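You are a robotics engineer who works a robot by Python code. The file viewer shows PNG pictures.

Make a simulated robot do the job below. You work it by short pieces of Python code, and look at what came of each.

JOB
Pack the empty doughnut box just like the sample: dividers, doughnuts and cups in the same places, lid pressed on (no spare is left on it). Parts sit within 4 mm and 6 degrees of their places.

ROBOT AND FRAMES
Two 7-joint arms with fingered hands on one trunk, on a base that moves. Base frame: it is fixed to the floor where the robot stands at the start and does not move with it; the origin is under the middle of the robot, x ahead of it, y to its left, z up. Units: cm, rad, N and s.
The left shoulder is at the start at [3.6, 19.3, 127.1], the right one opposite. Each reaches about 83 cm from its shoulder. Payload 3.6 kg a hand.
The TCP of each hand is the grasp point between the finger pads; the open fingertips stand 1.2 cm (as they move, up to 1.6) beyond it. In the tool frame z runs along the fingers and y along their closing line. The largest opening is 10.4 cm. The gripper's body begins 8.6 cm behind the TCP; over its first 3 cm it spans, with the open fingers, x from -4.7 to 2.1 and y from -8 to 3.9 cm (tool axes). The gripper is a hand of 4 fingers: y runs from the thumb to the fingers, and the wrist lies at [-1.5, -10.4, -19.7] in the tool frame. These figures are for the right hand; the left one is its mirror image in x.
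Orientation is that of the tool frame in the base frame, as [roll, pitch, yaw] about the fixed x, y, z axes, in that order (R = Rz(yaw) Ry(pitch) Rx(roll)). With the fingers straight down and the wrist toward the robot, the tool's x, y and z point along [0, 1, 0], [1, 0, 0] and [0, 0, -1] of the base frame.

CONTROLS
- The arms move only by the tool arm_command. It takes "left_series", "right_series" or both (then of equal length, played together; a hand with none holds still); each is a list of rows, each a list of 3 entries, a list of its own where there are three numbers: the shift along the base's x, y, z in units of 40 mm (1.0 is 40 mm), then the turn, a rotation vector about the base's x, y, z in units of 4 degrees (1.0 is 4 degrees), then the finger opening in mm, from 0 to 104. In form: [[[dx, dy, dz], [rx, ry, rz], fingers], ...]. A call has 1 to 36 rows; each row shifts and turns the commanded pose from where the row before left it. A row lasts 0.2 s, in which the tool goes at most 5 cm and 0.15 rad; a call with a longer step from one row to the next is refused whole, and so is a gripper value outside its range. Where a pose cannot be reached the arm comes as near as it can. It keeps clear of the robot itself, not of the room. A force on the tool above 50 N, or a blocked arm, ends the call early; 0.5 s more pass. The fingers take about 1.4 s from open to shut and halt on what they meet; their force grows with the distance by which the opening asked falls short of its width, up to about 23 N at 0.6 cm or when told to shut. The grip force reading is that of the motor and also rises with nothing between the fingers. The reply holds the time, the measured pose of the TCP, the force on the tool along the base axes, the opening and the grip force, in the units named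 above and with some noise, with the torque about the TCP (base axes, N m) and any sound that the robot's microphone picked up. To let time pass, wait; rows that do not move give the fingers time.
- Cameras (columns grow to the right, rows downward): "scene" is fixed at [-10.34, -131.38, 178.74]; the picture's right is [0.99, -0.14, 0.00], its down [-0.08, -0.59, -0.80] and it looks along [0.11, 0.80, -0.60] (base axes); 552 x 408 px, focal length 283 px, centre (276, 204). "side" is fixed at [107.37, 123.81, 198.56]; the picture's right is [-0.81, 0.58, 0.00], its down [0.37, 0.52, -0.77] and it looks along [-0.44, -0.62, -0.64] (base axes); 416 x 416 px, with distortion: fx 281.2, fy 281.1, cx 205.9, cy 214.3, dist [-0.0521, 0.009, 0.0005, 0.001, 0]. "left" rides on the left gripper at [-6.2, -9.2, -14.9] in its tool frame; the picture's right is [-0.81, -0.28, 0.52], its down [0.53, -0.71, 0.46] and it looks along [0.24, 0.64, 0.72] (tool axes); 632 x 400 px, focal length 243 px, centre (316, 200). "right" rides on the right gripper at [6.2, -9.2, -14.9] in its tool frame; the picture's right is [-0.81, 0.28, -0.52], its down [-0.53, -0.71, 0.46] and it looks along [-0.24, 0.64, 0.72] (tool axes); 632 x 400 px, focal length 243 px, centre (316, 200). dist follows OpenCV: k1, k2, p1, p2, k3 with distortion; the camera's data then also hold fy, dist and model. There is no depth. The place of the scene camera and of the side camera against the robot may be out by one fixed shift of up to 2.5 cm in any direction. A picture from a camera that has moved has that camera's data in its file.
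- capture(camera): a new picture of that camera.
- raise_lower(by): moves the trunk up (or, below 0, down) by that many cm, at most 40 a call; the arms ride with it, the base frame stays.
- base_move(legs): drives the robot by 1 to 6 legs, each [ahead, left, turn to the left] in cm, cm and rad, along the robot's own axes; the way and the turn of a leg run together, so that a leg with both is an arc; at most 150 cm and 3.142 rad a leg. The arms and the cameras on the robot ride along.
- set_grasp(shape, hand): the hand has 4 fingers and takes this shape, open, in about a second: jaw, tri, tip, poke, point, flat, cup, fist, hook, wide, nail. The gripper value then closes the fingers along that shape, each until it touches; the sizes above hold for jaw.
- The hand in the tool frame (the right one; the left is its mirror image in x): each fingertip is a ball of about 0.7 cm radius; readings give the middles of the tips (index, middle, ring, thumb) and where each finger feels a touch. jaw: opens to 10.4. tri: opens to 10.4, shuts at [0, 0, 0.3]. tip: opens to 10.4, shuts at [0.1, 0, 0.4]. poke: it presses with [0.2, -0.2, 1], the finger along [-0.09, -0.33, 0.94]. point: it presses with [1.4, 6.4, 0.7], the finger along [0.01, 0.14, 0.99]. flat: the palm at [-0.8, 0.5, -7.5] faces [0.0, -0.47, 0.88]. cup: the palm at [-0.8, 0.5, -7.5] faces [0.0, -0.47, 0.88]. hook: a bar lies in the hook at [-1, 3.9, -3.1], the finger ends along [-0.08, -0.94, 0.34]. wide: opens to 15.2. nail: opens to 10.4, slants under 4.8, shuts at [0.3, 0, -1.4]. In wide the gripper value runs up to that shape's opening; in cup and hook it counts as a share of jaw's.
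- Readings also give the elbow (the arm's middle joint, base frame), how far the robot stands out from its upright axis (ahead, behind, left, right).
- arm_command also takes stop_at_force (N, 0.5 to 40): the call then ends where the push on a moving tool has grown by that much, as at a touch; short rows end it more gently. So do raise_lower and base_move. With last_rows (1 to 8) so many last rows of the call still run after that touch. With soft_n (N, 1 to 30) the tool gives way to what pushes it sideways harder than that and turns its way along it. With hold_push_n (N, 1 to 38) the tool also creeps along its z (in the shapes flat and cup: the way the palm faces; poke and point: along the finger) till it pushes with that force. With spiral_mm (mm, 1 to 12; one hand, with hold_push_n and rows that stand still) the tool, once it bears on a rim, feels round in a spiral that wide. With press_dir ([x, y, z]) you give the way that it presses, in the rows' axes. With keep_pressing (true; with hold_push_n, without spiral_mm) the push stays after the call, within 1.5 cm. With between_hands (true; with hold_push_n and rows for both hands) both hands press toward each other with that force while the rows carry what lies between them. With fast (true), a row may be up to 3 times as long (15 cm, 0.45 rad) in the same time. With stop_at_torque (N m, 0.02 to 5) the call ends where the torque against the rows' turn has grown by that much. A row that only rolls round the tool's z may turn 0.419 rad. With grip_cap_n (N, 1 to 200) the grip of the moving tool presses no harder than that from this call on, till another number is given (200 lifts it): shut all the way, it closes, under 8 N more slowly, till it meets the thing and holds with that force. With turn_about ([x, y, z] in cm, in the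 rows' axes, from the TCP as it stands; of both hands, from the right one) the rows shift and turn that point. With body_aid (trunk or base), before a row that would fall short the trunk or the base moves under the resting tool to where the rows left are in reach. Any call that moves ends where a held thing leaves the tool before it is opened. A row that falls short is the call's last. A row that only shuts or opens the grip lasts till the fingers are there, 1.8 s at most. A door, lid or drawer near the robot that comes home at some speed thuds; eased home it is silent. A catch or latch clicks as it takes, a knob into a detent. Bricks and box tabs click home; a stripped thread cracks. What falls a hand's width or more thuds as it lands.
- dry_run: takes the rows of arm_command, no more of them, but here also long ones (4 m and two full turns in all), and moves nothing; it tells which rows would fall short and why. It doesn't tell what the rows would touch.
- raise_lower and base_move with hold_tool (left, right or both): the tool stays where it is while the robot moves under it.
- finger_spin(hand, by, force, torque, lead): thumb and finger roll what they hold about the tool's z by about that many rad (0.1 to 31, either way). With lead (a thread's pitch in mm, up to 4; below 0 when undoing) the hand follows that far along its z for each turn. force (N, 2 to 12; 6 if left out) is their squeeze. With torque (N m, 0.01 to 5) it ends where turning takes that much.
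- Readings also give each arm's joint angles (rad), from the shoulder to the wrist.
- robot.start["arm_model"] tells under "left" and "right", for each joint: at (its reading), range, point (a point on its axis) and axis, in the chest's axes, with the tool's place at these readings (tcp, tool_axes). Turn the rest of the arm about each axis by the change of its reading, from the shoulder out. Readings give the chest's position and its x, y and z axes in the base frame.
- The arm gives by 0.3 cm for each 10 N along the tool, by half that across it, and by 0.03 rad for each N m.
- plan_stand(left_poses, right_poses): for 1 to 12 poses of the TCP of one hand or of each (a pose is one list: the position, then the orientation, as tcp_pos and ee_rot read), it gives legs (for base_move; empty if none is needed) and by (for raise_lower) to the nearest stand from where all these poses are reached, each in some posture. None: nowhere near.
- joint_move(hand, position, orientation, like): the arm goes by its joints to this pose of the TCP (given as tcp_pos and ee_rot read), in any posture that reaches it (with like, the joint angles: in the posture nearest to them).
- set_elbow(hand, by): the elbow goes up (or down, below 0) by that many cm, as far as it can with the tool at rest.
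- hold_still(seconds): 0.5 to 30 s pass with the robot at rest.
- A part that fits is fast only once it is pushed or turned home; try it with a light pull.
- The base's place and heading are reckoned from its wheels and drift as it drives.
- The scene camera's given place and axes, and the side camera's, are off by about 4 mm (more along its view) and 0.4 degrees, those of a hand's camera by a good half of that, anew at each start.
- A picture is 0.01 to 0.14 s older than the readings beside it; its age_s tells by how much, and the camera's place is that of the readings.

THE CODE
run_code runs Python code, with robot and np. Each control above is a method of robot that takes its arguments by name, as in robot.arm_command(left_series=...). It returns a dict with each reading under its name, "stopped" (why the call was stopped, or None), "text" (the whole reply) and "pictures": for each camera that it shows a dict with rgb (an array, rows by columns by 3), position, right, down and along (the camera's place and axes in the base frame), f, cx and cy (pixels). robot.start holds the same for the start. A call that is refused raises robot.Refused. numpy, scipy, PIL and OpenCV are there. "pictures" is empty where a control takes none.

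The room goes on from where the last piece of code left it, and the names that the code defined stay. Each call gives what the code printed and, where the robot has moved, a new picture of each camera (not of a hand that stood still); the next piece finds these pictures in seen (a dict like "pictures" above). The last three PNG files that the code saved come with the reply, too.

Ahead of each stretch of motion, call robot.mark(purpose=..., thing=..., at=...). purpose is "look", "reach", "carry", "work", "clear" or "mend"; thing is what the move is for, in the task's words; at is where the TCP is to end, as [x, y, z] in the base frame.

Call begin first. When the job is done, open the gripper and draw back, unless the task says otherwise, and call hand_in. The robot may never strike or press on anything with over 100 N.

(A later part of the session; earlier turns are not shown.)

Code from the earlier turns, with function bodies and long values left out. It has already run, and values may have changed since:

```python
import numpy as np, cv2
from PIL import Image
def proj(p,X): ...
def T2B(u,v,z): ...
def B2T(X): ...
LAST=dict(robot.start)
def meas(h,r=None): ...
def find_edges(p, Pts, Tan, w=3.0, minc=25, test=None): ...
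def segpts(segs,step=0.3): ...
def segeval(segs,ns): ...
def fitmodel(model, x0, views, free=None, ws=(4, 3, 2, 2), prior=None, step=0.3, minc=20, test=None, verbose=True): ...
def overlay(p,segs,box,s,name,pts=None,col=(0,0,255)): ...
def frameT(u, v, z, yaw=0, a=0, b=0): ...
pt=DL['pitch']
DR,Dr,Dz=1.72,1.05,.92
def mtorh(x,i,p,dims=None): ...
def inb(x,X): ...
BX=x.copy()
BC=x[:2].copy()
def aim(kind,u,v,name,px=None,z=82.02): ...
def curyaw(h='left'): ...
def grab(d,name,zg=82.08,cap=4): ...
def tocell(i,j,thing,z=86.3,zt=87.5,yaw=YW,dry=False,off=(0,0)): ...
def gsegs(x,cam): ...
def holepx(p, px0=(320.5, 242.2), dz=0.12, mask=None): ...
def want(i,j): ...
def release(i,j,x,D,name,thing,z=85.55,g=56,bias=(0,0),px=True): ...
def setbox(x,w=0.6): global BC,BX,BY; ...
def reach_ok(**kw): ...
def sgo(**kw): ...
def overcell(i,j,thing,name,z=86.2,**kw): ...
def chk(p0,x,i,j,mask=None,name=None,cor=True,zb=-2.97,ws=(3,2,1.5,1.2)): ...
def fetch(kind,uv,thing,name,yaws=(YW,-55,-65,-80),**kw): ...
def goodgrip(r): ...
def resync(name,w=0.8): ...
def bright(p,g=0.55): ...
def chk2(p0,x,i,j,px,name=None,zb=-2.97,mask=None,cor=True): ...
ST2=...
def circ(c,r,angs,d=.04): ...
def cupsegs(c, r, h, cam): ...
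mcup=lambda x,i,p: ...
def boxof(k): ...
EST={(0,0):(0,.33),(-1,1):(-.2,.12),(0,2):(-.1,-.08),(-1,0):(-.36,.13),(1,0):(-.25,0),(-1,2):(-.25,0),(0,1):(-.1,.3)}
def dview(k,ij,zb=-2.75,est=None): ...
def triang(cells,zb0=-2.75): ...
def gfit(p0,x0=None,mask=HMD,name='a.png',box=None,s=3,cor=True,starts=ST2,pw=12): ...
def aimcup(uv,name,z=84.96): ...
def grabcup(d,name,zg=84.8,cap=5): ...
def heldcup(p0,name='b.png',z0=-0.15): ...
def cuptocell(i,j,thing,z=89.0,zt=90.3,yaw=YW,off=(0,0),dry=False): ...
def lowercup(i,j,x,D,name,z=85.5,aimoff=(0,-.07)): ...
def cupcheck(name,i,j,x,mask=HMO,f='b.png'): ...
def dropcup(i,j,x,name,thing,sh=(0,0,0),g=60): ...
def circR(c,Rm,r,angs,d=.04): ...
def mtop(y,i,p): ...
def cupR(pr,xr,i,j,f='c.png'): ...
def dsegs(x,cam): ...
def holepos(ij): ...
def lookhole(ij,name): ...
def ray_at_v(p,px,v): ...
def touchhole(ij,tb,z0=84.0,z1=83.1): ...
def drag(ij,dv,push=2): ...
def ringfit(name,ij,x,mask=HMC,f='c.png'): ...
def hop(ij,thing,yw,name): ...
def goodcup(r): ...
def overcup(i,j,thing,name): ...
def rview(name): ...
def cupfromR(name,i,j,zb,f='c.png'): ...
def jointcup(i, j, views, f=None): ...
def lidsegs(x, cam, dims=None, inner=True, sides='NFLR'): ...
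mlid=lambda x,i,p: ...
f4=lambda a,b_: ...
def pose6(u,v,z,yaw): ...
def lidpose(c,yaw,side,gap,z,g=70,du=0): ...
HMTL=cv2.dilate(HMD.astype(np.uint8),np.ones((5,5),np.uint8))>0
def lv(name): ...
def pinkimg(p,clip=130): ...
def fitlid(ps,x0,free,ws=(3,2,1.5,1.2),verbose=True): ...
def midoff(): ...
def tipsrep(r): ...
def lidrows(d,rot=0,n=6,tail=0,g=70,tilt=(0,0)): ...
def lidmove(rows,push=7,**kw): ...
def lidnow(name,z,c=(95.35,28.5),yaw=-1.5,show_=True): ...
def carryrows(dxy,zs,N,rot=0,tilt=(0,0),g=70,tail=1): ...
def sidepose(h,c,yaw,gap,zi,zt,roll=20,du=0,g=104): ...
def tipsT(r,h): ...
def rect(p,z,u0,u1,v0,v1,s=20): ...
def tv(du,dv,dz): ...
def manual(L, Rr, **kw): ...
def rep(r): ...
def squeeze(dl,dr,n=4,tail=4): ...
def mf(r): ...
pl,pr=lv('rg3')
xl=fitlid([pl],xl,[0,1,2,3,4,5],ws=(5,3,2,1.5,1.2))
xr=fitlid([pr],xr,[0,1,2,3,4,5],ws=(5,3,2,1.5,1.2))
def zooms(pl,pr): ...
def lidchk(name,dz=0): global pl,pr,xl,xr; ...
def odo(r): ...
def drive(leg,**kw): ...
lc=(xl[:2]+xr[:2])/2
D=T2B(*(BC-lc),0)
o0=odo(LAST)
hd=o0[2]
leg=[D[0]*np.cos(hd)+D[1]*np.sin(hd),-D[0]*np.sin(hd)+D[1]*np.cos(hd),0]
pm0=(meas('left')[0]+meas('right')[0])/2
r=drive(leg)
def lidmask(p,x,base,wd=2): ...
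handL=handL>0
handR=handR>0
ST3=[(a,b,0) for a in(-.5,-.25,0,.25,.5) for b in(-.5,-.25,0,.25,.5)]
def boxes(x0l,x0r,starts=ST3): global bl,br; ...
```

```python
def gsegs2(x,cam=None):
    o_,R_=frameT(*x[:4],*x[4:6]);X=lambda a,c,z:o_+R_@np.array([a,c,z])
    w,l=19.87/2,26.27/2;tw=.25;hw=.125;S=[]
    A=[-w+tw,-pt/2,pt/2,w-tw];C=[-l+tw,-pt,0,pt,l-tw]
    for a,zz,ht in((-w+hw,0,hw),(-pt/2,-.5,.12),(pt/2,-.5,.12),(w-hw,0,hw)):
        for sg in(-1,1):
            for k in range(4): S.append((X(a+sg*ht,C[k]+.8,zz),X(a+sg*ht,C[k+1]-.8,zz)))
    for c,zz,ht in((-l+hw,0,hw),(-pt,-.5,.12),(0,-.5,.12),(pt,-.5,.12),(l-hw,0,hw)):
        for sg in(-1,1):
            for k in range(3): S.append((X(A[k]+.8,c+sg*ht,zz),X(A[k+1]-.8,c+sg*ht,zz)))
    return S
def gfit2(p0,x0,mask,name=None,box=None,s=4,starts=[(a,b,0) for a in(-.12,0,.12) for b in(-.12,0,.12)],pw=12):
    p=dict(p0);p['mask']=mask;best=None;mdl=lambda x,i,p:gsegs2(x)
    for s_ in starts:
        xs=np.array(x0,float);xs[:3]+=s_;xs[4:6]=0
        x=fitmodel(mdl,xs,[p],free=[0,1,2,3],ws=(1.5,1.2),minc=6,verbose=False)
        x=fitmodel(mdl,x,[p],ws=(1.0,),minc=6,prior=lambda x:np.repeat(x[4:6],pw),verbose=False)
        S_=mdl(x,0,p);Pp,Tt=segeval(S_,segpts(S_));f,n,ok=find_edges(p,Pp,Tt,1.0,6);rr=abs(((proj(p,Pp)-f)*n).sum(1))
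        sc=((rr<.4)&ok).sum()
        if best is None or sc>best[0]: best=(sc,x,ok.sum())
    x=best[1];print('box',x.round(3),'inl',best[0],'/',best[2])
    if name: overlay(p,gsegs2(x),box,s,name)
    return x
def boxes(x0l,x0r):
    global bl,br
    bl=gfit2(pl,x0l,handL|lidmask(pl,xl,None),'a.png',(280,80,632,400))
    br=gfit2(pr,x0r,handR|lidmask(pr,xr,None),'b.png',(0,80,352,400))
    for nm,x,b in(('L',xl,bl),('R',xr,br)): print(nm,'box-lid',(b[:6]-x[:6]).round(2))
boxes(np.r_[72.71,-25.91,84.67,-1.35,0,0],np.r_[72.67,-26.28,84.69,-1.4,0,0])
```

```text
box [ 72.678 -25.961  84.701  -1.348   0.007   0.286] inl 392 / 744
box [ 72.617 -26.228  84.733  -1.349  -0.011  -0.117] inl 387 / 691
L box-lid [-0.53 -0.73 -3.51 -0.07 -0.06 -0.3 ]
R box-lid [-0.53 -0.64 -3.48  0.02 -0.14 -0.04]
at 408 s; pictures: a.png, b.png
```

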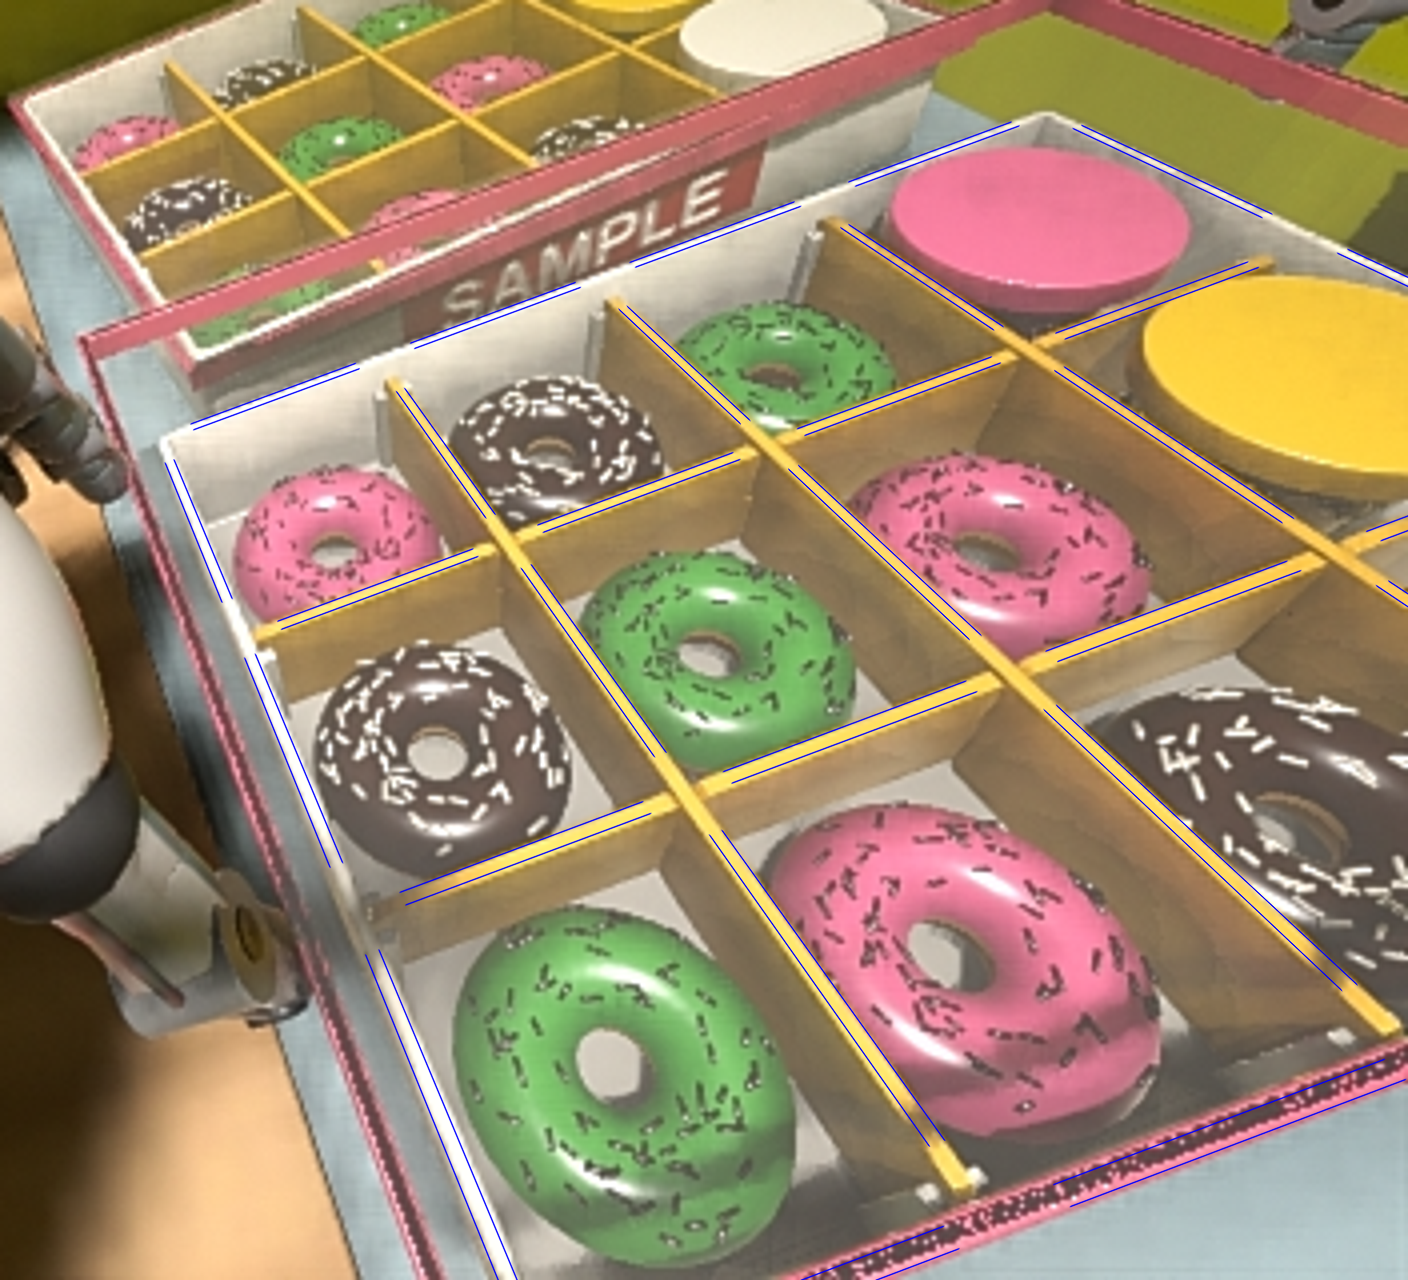

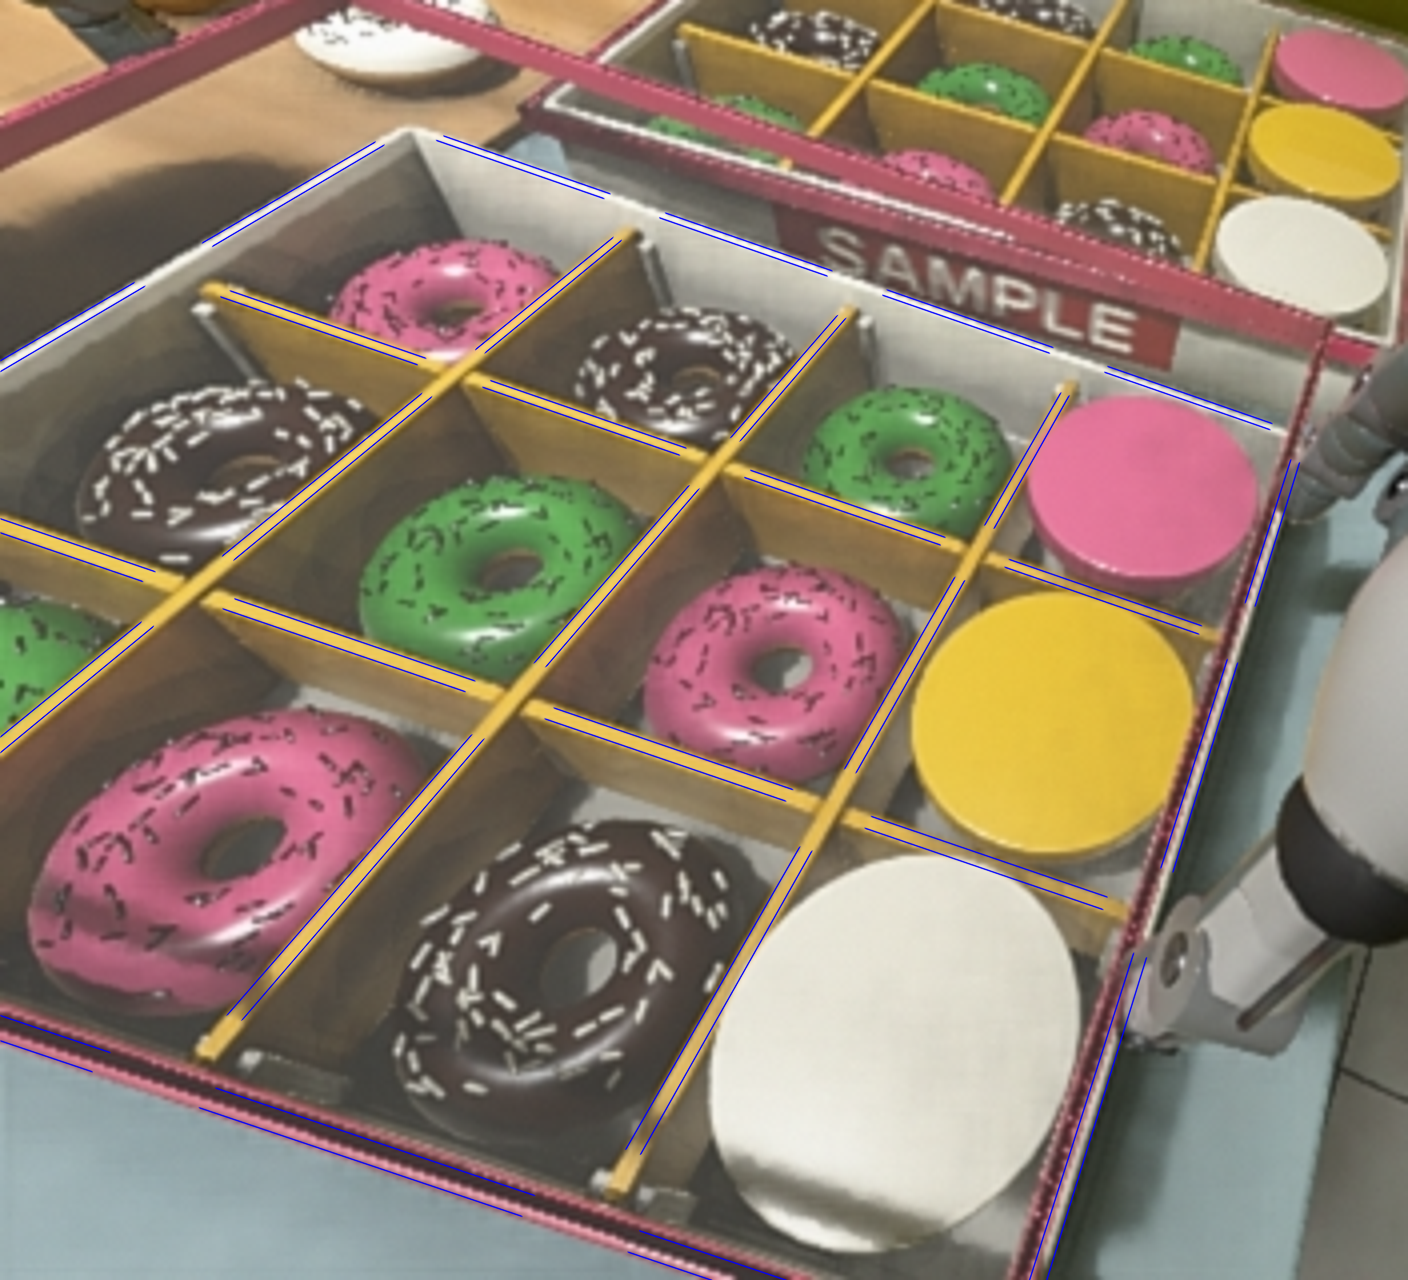

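```python
mL=handL|lidmask(pl,xl,None);mR=handR|lidmask(pr,xr,None)
SG={0:[],1:[]}
for i in(-1,0,1):
    for j in(0,1,2):
        out=[]
        for k,(p0,x,m) in enumerate(((pl,bl,mL),(pr,br,mR))):
            p=bright(dict(p0));p['mask']=m;o_,R_=frameT(*x[:6]);zb=-2.75
            c=np.r_[want(i,j)+np.array(EST[(i,j)],float),zb];cb=R_.T@(p['position']-o_);q=proj(p,o_+R_@c)
            if not(10<q[0]<622 and 10<q[1]<392): continue
            s=(-.5-zb)/(cb[2]-zb);top=c+(cb-c)*s
            if np.abs(top[:2]-want(i,j)).max()>2.7: continue
            y_=fitmodel(mtorh,[*B2T(o_+R_@c),DR,Dr,Dz],[p],free=[0,1],ws=(2,1.5,1.2),step=.2,minc=6,verbose=False)
            e=inb(x,T2B(*y_[:3]));out.append(('LR'[k],(e[:2]-want(i,j)).round(2).tolist()));SG[k]+=mtorh(y_,0,p)
        print((i,j),'earlier',np.round(np.array(EST[(i,j)],float),2),out)
def circ(x,c,z,rad,n=36):
    o_,R_=frameT(*x[:6]);a=np.linspace(0,2*np.pi,n+1);P_=[o_+R_@np.array([c[0]+rad*np.cos(t),c[1]+rad*np.sin(t),z]) for t in a];return list(zip(P_[:-1],P_[1:]))
for i in(-1,0,1):
    p=dict(pr);p['mask']=mR
    y_=fitmodel(lambda y,k,p:circ(br,y[:2],y[2],y[3]),[*want(i,3),-.3,2.55],[p],free=[0,1,2,3],ws=(4,3,2,1.5),step=.3,minc=8,verbose=False)
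    print('cup',i,(y_[:2]-want(i,3)).round(2),y_[2:].round(2));SG[1]+=circ(br,y_[:2],y_[2],y_[3])
overlay(pl,SG[0],(280,80,632,400),4,'a.png');overlay(pr,SG[1],(0,80,352,400),4,'b.png')
```

```text
(-1, 0) earlier [-0.04 -0.05] [('L', [0.01, -0.06])]
(-1, 1) earlier [-0.18  0.16] [('L', [-0.17, 0.12]), ('R', [-0.1, 0.13])]
(-1, 2) earlier [-0.27  0.03] [('L', [-0.27, 0.05]), ('R', [-0.19, 0.01])]
(0, 0) earlier [0.  0.1] [('L', [0.02, 0.09]), ('R', [0.0, 0.0])]
(0, 1) earlier [-0.08  0.09] [('L', [-0.0, 0.06]), ('R', [0.02, 0.08])]
(0, 2) earlier [-0.09 -0.05] [('L', [-0.02, -0.04]), ('R', [-0.1, -0.03])]
(1, 0) earlier [-0.26  0.03] [('L', [-0.27, -0.04]), ('R', [-0.2, -0.0])]
(1, 1) earlier [0.14 0.06] [('L', [0.01, 0.14]), ('R', [-0.12, -0.08])]
(1, 2) earlier [-0.02  0.11] [('L', [-0.03, 0.18]), ('R', [-0.03, 0.08])]
cup -1 [-0.21 -0.43] [3.14 2.35]
cup 0 [0.9  0.13] [-2.13  3.24]
cup 1 [34.35  5.96] [-43.1    9.41]
at 408 s; pictures: a.png, b.png
```

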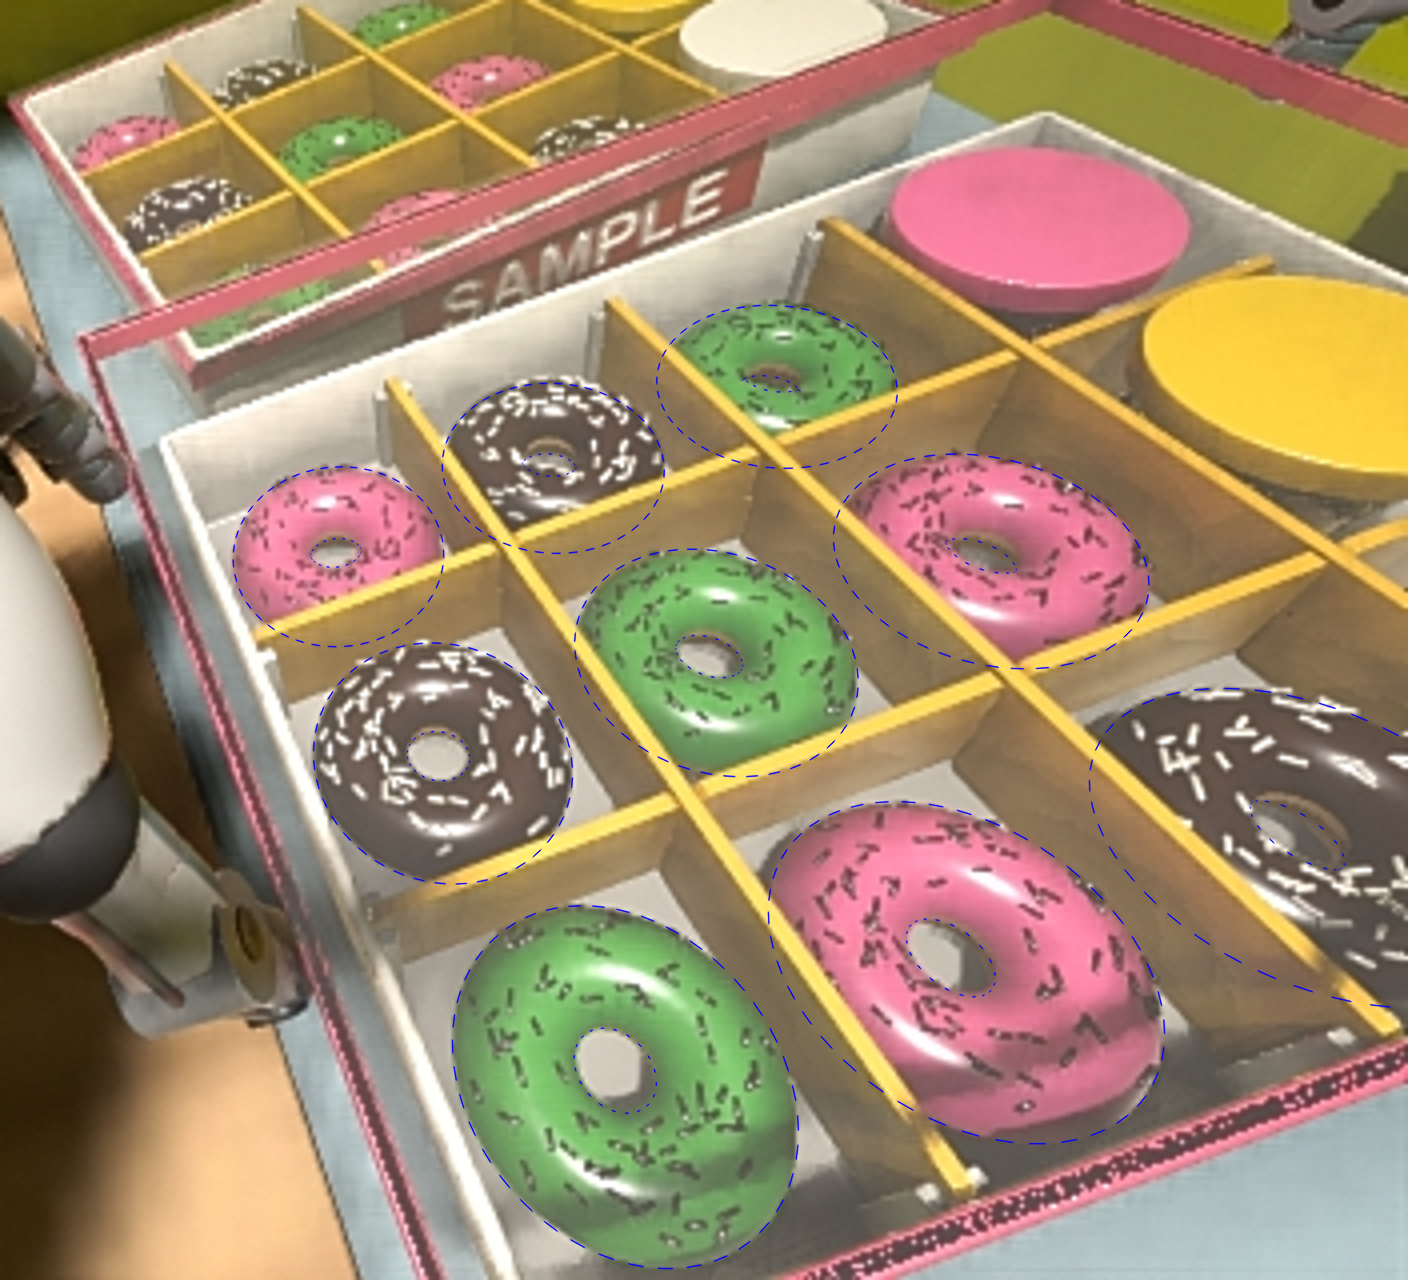

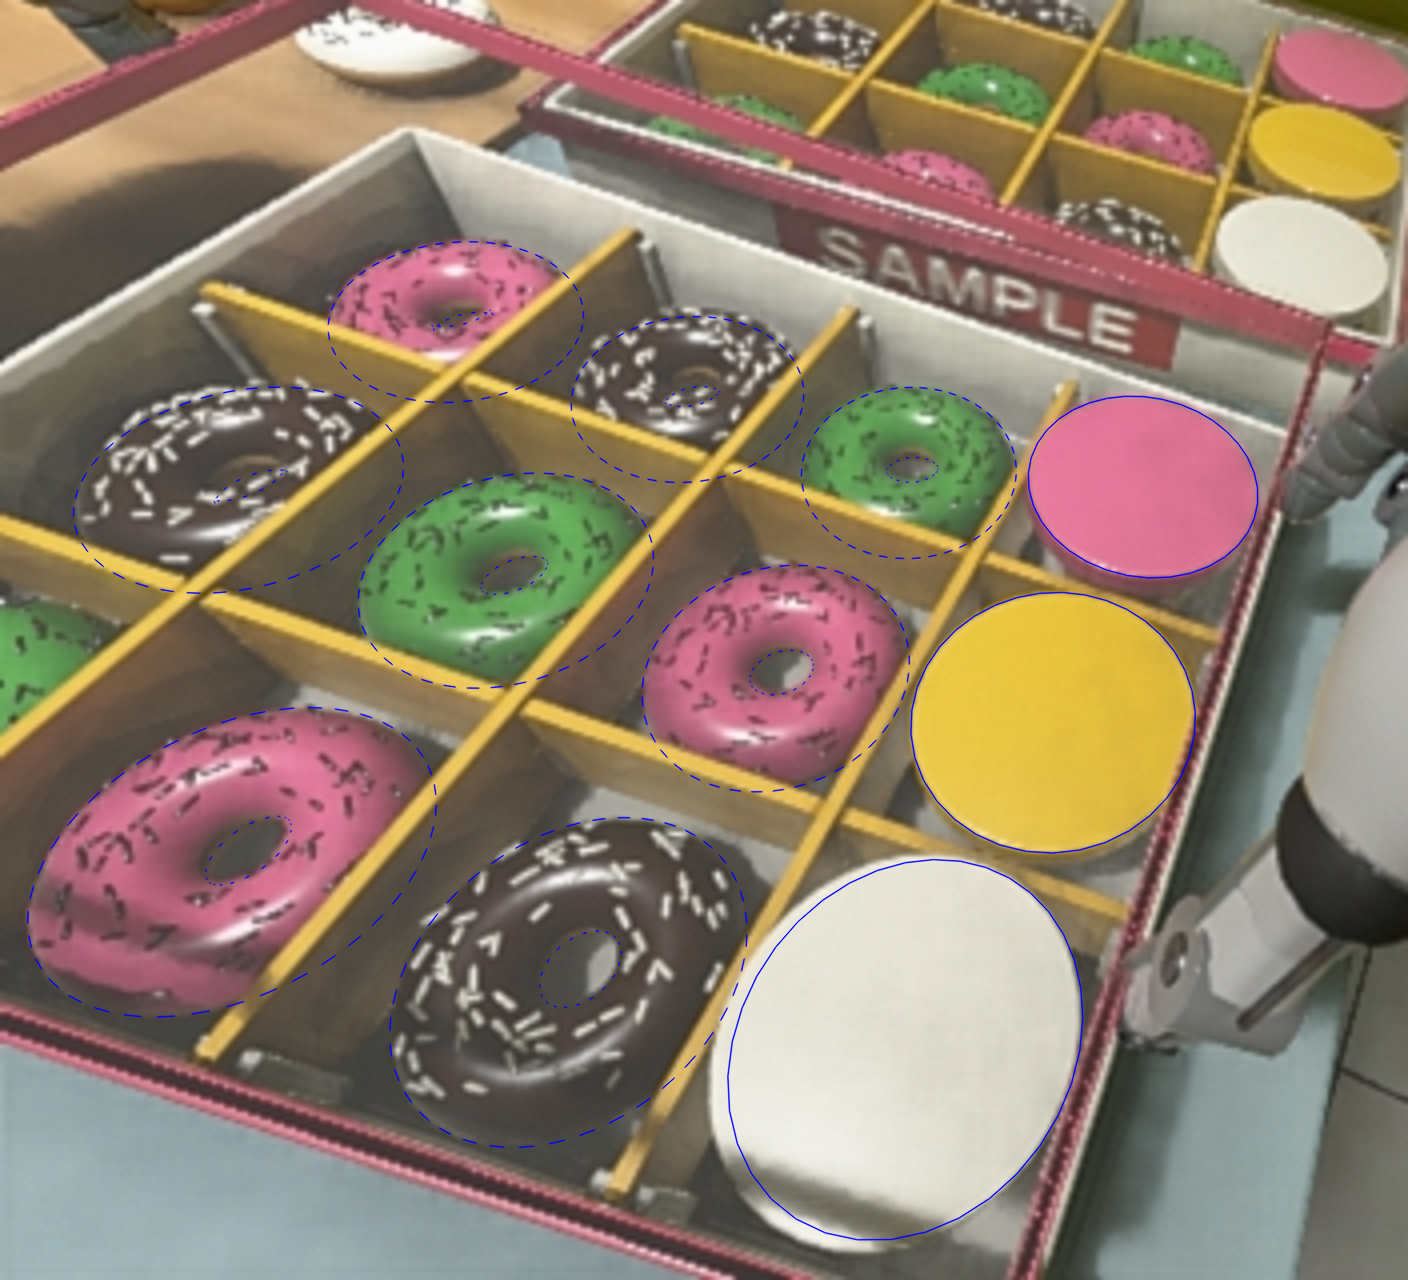

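```python
def lidstep(du,dv,dz,n=8,tail=3,front=True,dL=(0,0,0),dR=(0,0,0),**kw):
    w=np.sin(np.pi*(np.arange(n)+.5)/n)**.7;w/=w.sum()
    m=max(2,int(n*.7)) if front else n;wx=np.r_[np.sin(np.pi*(np.arange(m)+.5)/m)**.7,np.zeros(n-m)];wx/=wx.sum()
    rows=lambda d:[(a*(du+d[0]),a*(dv+d[1]),b*dz+a*d[2]) for a,b in zip(wx,w)]+[(0,0,0)]*tail
    pm=(meas('left')[0]+meas('right')[0])/2
    r=manual(rows(dL),rows(dR),**kw);rep(r);mf(r)
    d=B2T((meas('left')[0]+meas('right')[0])/2-pm);print('moved',d.round(2));return r,d
robot.mark(purpose='carry',thing='lid',at=[float(a) for a in meas('left')[0]+T2B(-.53,-.69,-3.5)])
r,d=lidstep(-.53,-.69,-2.3,n=8)
lidchk('rg8',d);boxes(bl,br)
```

```text
t 410.6 stopped: None
  left T [ 73.71 -11.87  85.56] yaw -1.04 zax [ 0.044 -0.335 -0.941] F [ 2.3 13.4 -1.4] M [ 0.04 -0.04  0.4 ] w 8.5 gf 0.2
  right T [ 72.64 -40.05  85.4 ] yaw -2.78 zax [ 0.026  0.335 -0.942] F [ -1.5 -13.5  -1.1] M [-0.02  0.01 -0.03] w 8.56 gf 0.1
  | left_touch: [[-0.34, 5.45, 0.91], -, -, [-0.52, -5.53, 0.28]]
  | right_touch: [[0.57, 4.85, 0.62], -, -, [0.24, -5.62, 0.28]]
  | left joints allow a turn about the tool's z of: [0.175, -2.618]
  | right joints allow a turn about the tool's z of: [2.094, -1.92]
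  | stops so far: 1
   left I [ 78.69 -12.2   85.62] T [ 68.19 -11.78  85.21] tool [-0.16, 4.98, 0.27] [0.01, -5.53, 0.06] cmd-meas [-0.23 -0.47  0.08]
   right I [ 77.54 -40.17  84.95] T [ 66.94 -40.06  85.13] tool [-0.05, 4.89, 0.51] [-0.34, -5.7, 0.11] cmd-meas [-0.18  0.84 -0.02]
  meanF [[1.81, 13.06, -0.54], [-1.5, -12.93, -0.75]] sep 28.20 cmd sep 26.88
moved [-0.33 -0.55 -2.21]
n 251 med|r| 0.169 inl 0.89 sd [0.005 0.007 0.02  0.031 0.035 0.123]
L [ 72.7  -25.95  85.88  -0.99   0.     0.36]
n 310 med|r| 0.204 inl 0.85 sd [0.005 0.005 0.021 0.027 0.034 0.137]
R [ 72.63 -26.08  86.04  -1.14   0.16  -0.23]
box [ 72.616 -26.167  84.656  -1.299  -0.018   0.243] inl 376 / 695
box [ 72.613 -25.958  84.704  -1.243   0.113  -0.487] inl 427 / 737
L box-lid [-0.08 -0.22 -1.23 -0.31 -0.02 -0.11]
R box-lid [-0.02  0.12 -1.33 -0.1  -0.05 -0.26]
at 412 s; pictures: scene, right, left, side, a.png, b.png
```

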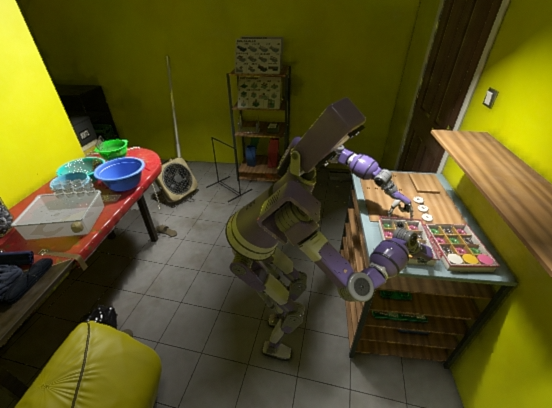

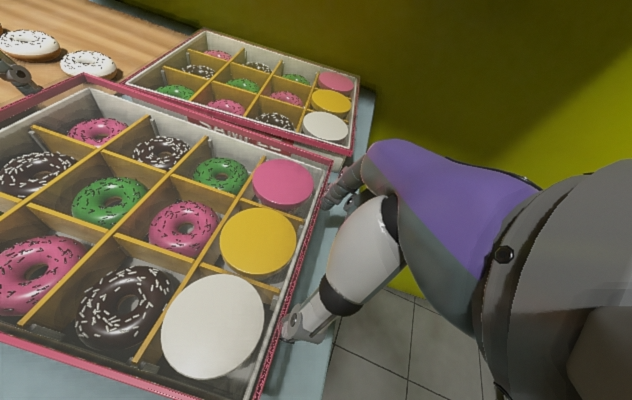

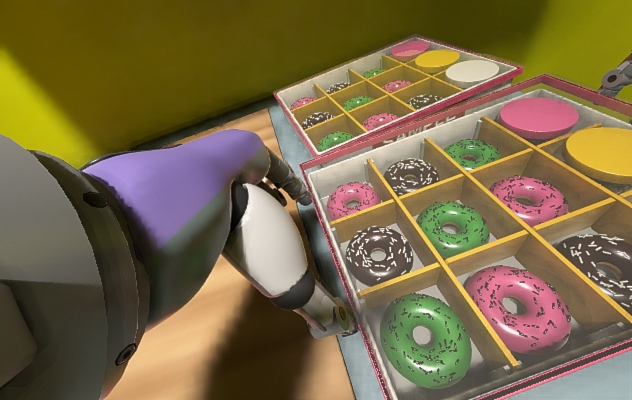

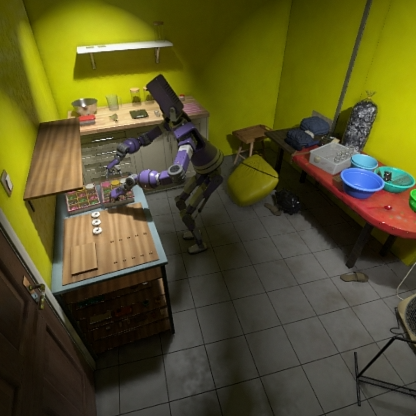

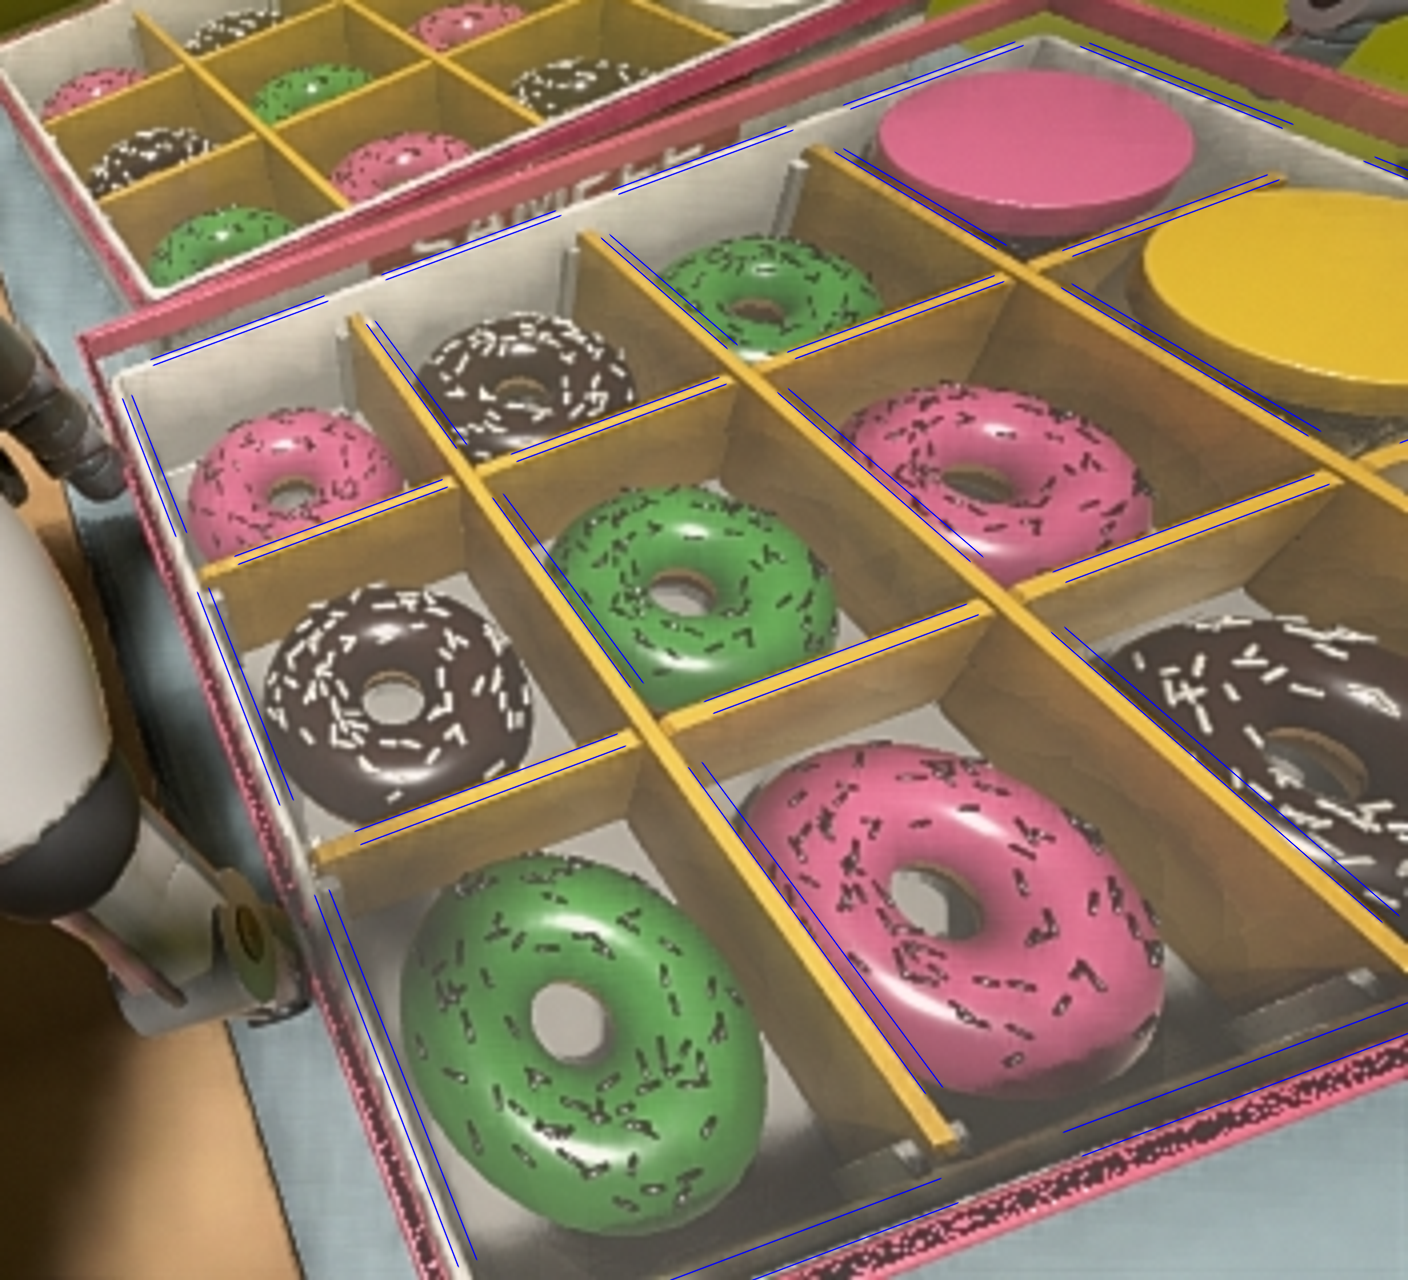

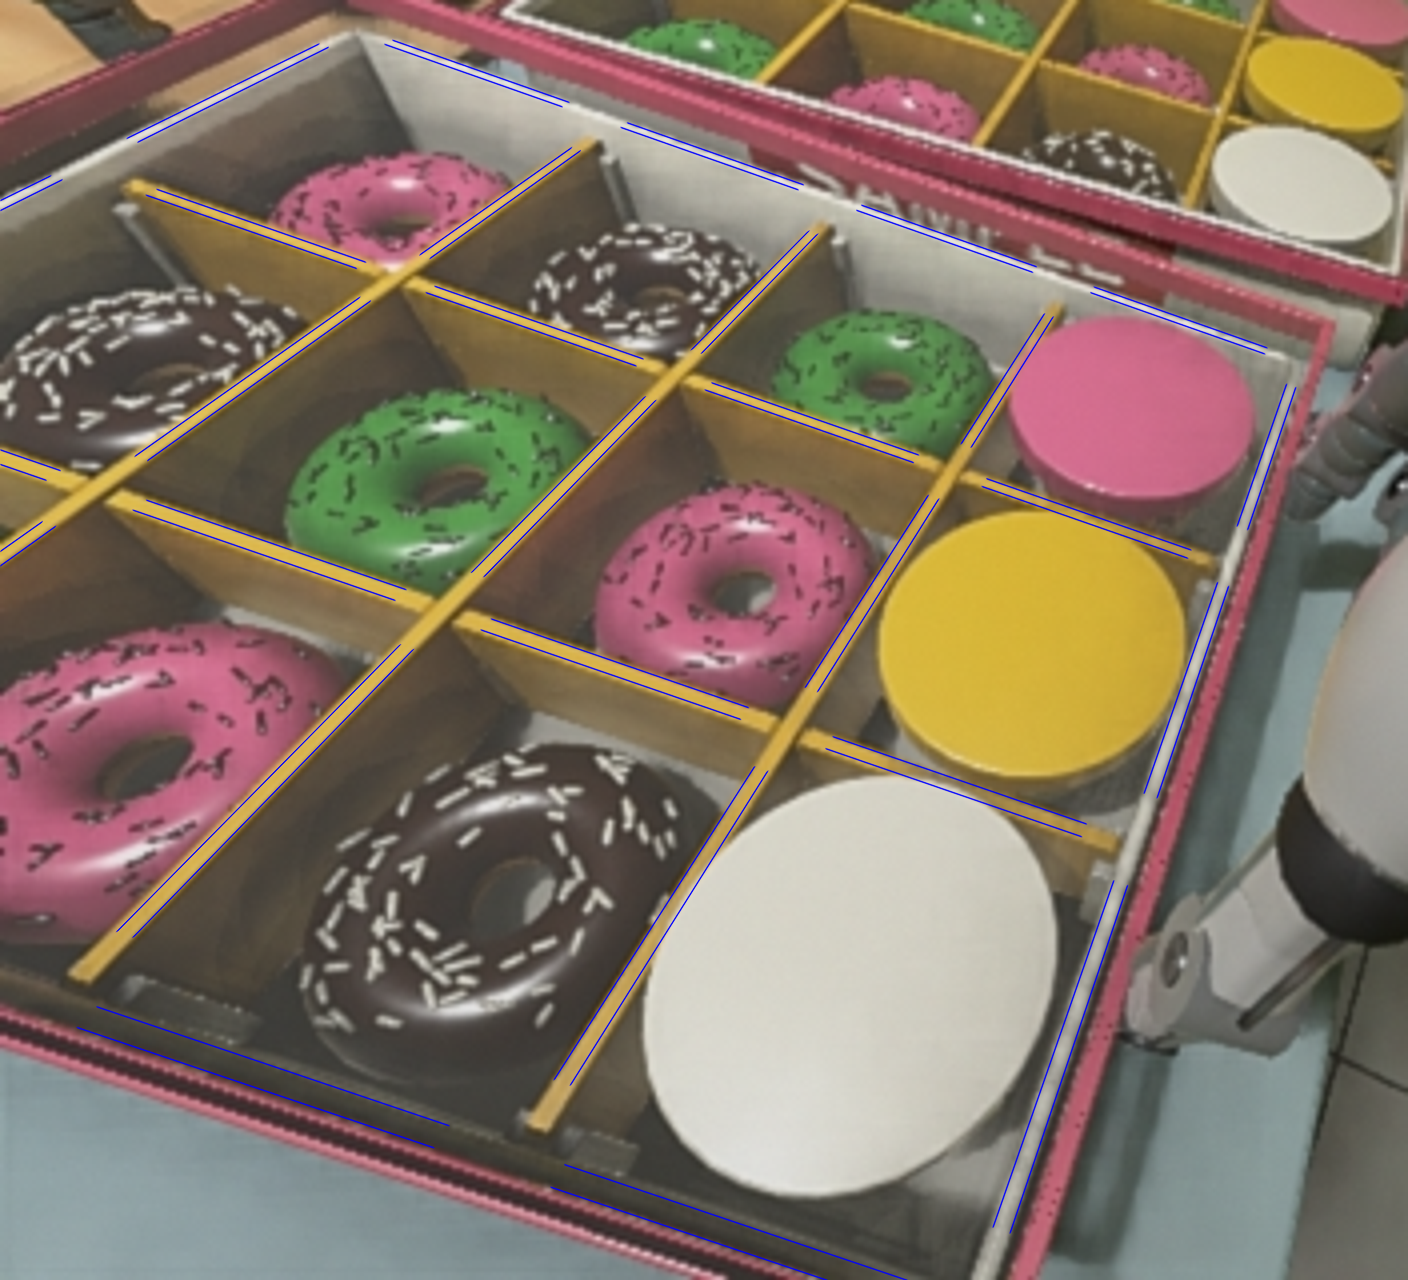

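```python
def boxes2(x0l,x0r,show_=False):
    global bl,br
    st=[(a,b,0) for a in(-.06,.06) for b in(-.06,.06)]
    bl=gfit2(pl,x0l,handL|lidmask(pl,xl,None,1),'t1.png' if show_ else None,(280,80,632,400),starts=st)
    br=gfit2(pr,x0r,handR|lidmask(pr,xr,None,1),'t2.png' if show_ else None,(0,80,352,400),starts=st)
    for nm,x,b in(('L',xl,bl),('R',xr,br)): print(nm,'box-lid',(b[:6]-x[:6]).round(2))
b0=bl.copy();b0[1]+=.25;boxes2(b0,br)
def strip(p,x,side,t0,t1,z=0,half=1.2,s=80,along=12):
    # picture straightened along one side of the box; columns run outward across the wall
    o_,R_=frameT(*x[:4]);w,l=19.87/2,26.27/2
    ts=np.arange(t0,t1,1/along);ds=np.arange(-half,half,1/s);tt,dd=np.meshgrid(ts,ds,indexing='ij')
    a,c={'L':(tt,l+dd),'R':(tt,-l-dd),'N':(-w-dd,tt),'F':(w+dd,tt)}[side]
    Pw=o_+np.stack([a,c,z+0*a],-1)@R_.T;q=proj(p,Pw.reshape(-1,3)).reshape(*a.shape,2).astype(np.float32)-.5
    im=cv2.remap(p['rgb'],q[...,0],q[...,1],cv2.INTER_CUBIC);cb=R_.T@(p['position']-o_)
    cd={'L':cb[1]-l,'R':-cb[1]-l,'N':-cb[0]-w,'F':cb[0]-w}[side]
    return im[::-1].copy(),cd,cb[2]
def strips(name='a.png',gain=1.6):
    ims=[]
    for p,x,side,t0,t1 in((pl,bl,'L',-10,10),(pr,br,'R',-10,10),(pl,bl,'N',-4,16),(pr,br,'N',-16,4),(pl,bl,'F',-4,16),(pr,br,'F',-16,4)):
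        im,cd,h=strip(p,x,side,t0,t1,s=120,along=40);im=(255*(im/255.)**(1/gain)).astype(np.uint8)
        for k in np.arange(-1,1.01,.25): cv2.line(im,(int((k+1.2)*120),0),(int((k+1.2)*120),30 if k else 60),(0,0,255),1)
        print(side,'cam outward %.2f height %.1f'%(cd,h));ims+= [im,np.zeros((im.shape[0],8,3),np.uint8)]
    Image.fromarray(np.hstack(ims)).save(name)
strips()
```

```text
box [ 72.637 -25.982  84.542  -1.251  -0.08   -0.228] inl 401 / 723
box [ 72.613 -25.962  84.712  -1.249   0.102  -0.418] inl 465 / 777
L box-lid [-0.06 -0.03 -1.34 -0.26 -0.08 -0.58]
R box-lid [-0.02  0.12 -1.32 -0.11 -0.06 -0.19]
L cam outward 0.21 height 16.5
R cam outward -0.26 height 17.3
N cam outward -0.43 height 16.5
N cam outward -0.55 height 17.3
F cam outward -19.44 height 16.5
F cam outward -19.32 height 17.3
at 412 s; pictures: a.png
```

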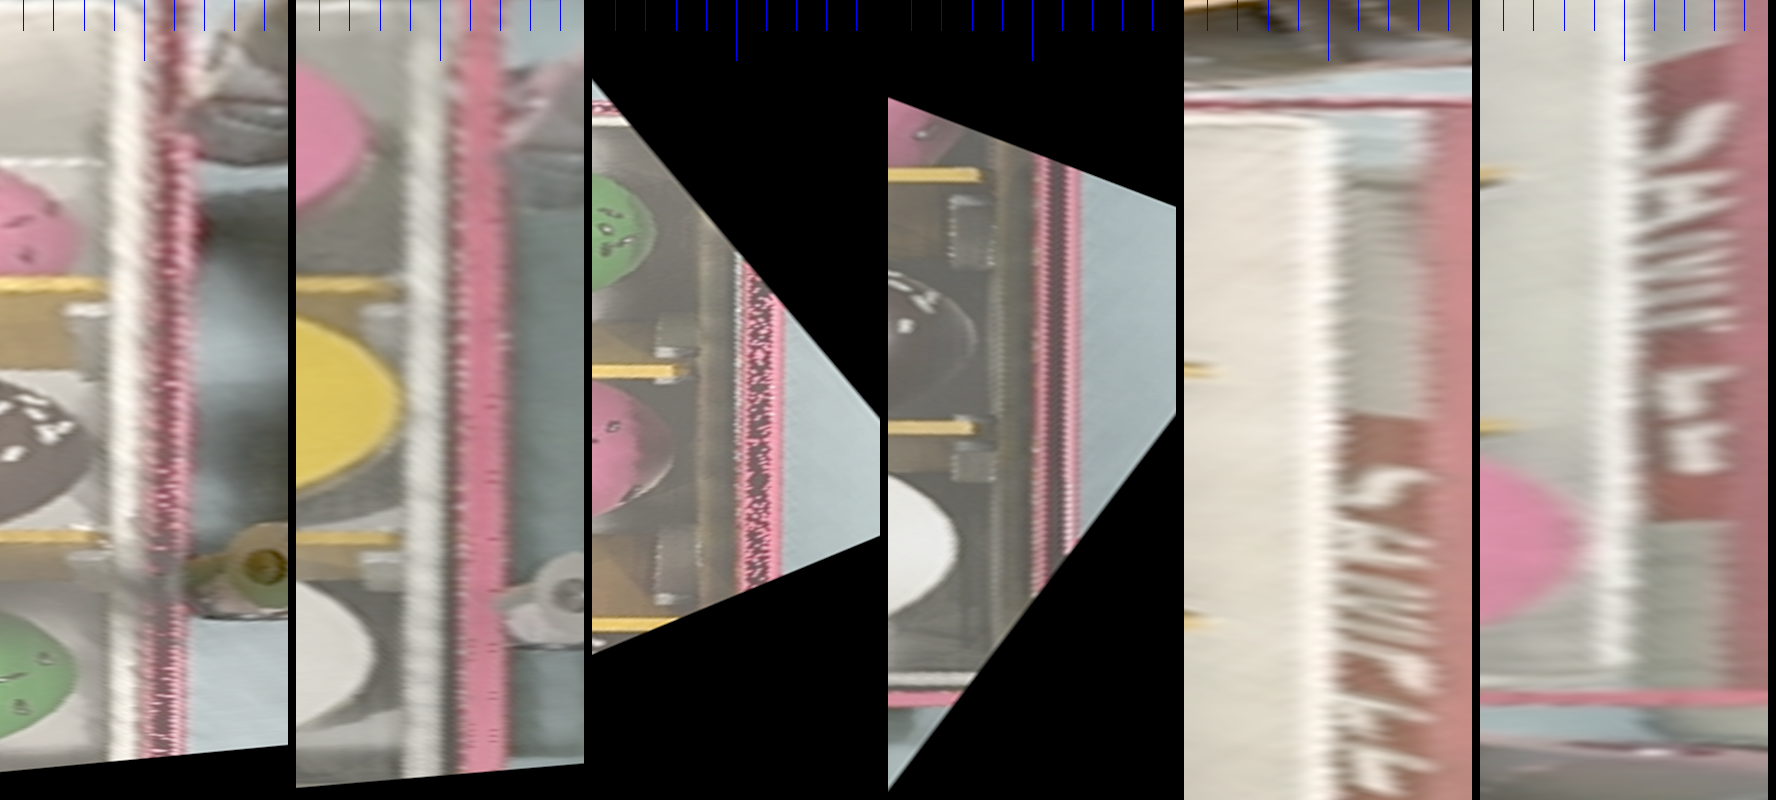

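```python
r,d=lidstep(0.0,0.03,-.85,n=6,tail=4,dR=(0,0,-.03))
lidchk('rg9',d);boxes2(bl,br);strips()
```

```text
t 415.9 stopped: None
  left T [ 73.85 -11.87  84.53] yaw -1.15 zax [ 0.044 -0.335 -0.941] F [ 0.3 11.8 -0.3] M [ 0.07 -0.    0.44] w 8.51 gf 0.1
  right T [ 72.47 -40.03  84.47] yaw -2.93 zax [ 0.023  0.336 -0.942] F [ -1.9 -13.3   0.2] M [-0.05  0.03 -0.08] w 8.56 gf 0.0
  | left_touch: [[-0.4, 5.28, 0.9], -, -, [-0.54, -5.61, 0.34]]
  | right_touch: [[0.45, 4.95, 0.56], -, -, [0.32, -5.79, 0.33]]
  | left joints allow a turn about the tool's z of: [0.175, -2.618]
  | right joints allow a turn about the tool's z of: [2.094, -1.92]
  | stops so far: 1
   left I [ 78.76 -12.09  84.33] T [ 68.36 -11.83  84.12] tool [0.04, 4.9, 0.48] [-0.03, -5.5, 0.13] cmd-meas [-0.36 -0.45  0.26]
   right I [ 77.4  -40.01  84.14] T [ 66.77 -40.03  84.22] tool [0.14, 4.92, 0.43] [-0.34, -5.7, 0.11] cmd-meas [-0.01  0.86  0.03]
  meanF [[1.47, 12.57, -0.63], [-1.77, -12.8, -0.67]] sep 28.20 cmd sep 26.88
moved [-0.02  0.01 -0.98]
n 243 med|r| 0.422 inl 0.62 sd [0.009 0.008 0.043 0.038 0.048 0.262]
L [ 72.72 -25.94  85.34  -1.11   1.52   0.72]
n 319 med|r| 0.168 inl 0.8 sd [0.007 0.006 0.034 0.034 0.046 0.21 ]
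R [ 72.63 -26.16  85.63  -1.09   0.04   1.69]
box [ 72.61  -26.062  84.509  -1.235  -0.124  -0.179] inl 254 / 539
box [ 72.625 -25.827  84.529  -1.233   0.168  -0.199] inl 366 / 657
L box-lid [-0.11 -0.12 -0.83 -0.13 -1.64 -0.89]
R box-lid [-0.    0.33 -1.1  -0.14  0.13 -1.89]
L cam outward 0.32 height 15.6
R cam outward -0.08 height 16.4
N cam outward -0.63 height 15.6
N cam outward -0.46 height 16.4
F cam outward -19.24 height 15.6
F cam outward -19.41 height 16.4
at 417 s; pictures: scene, right, left, side, a.png
```

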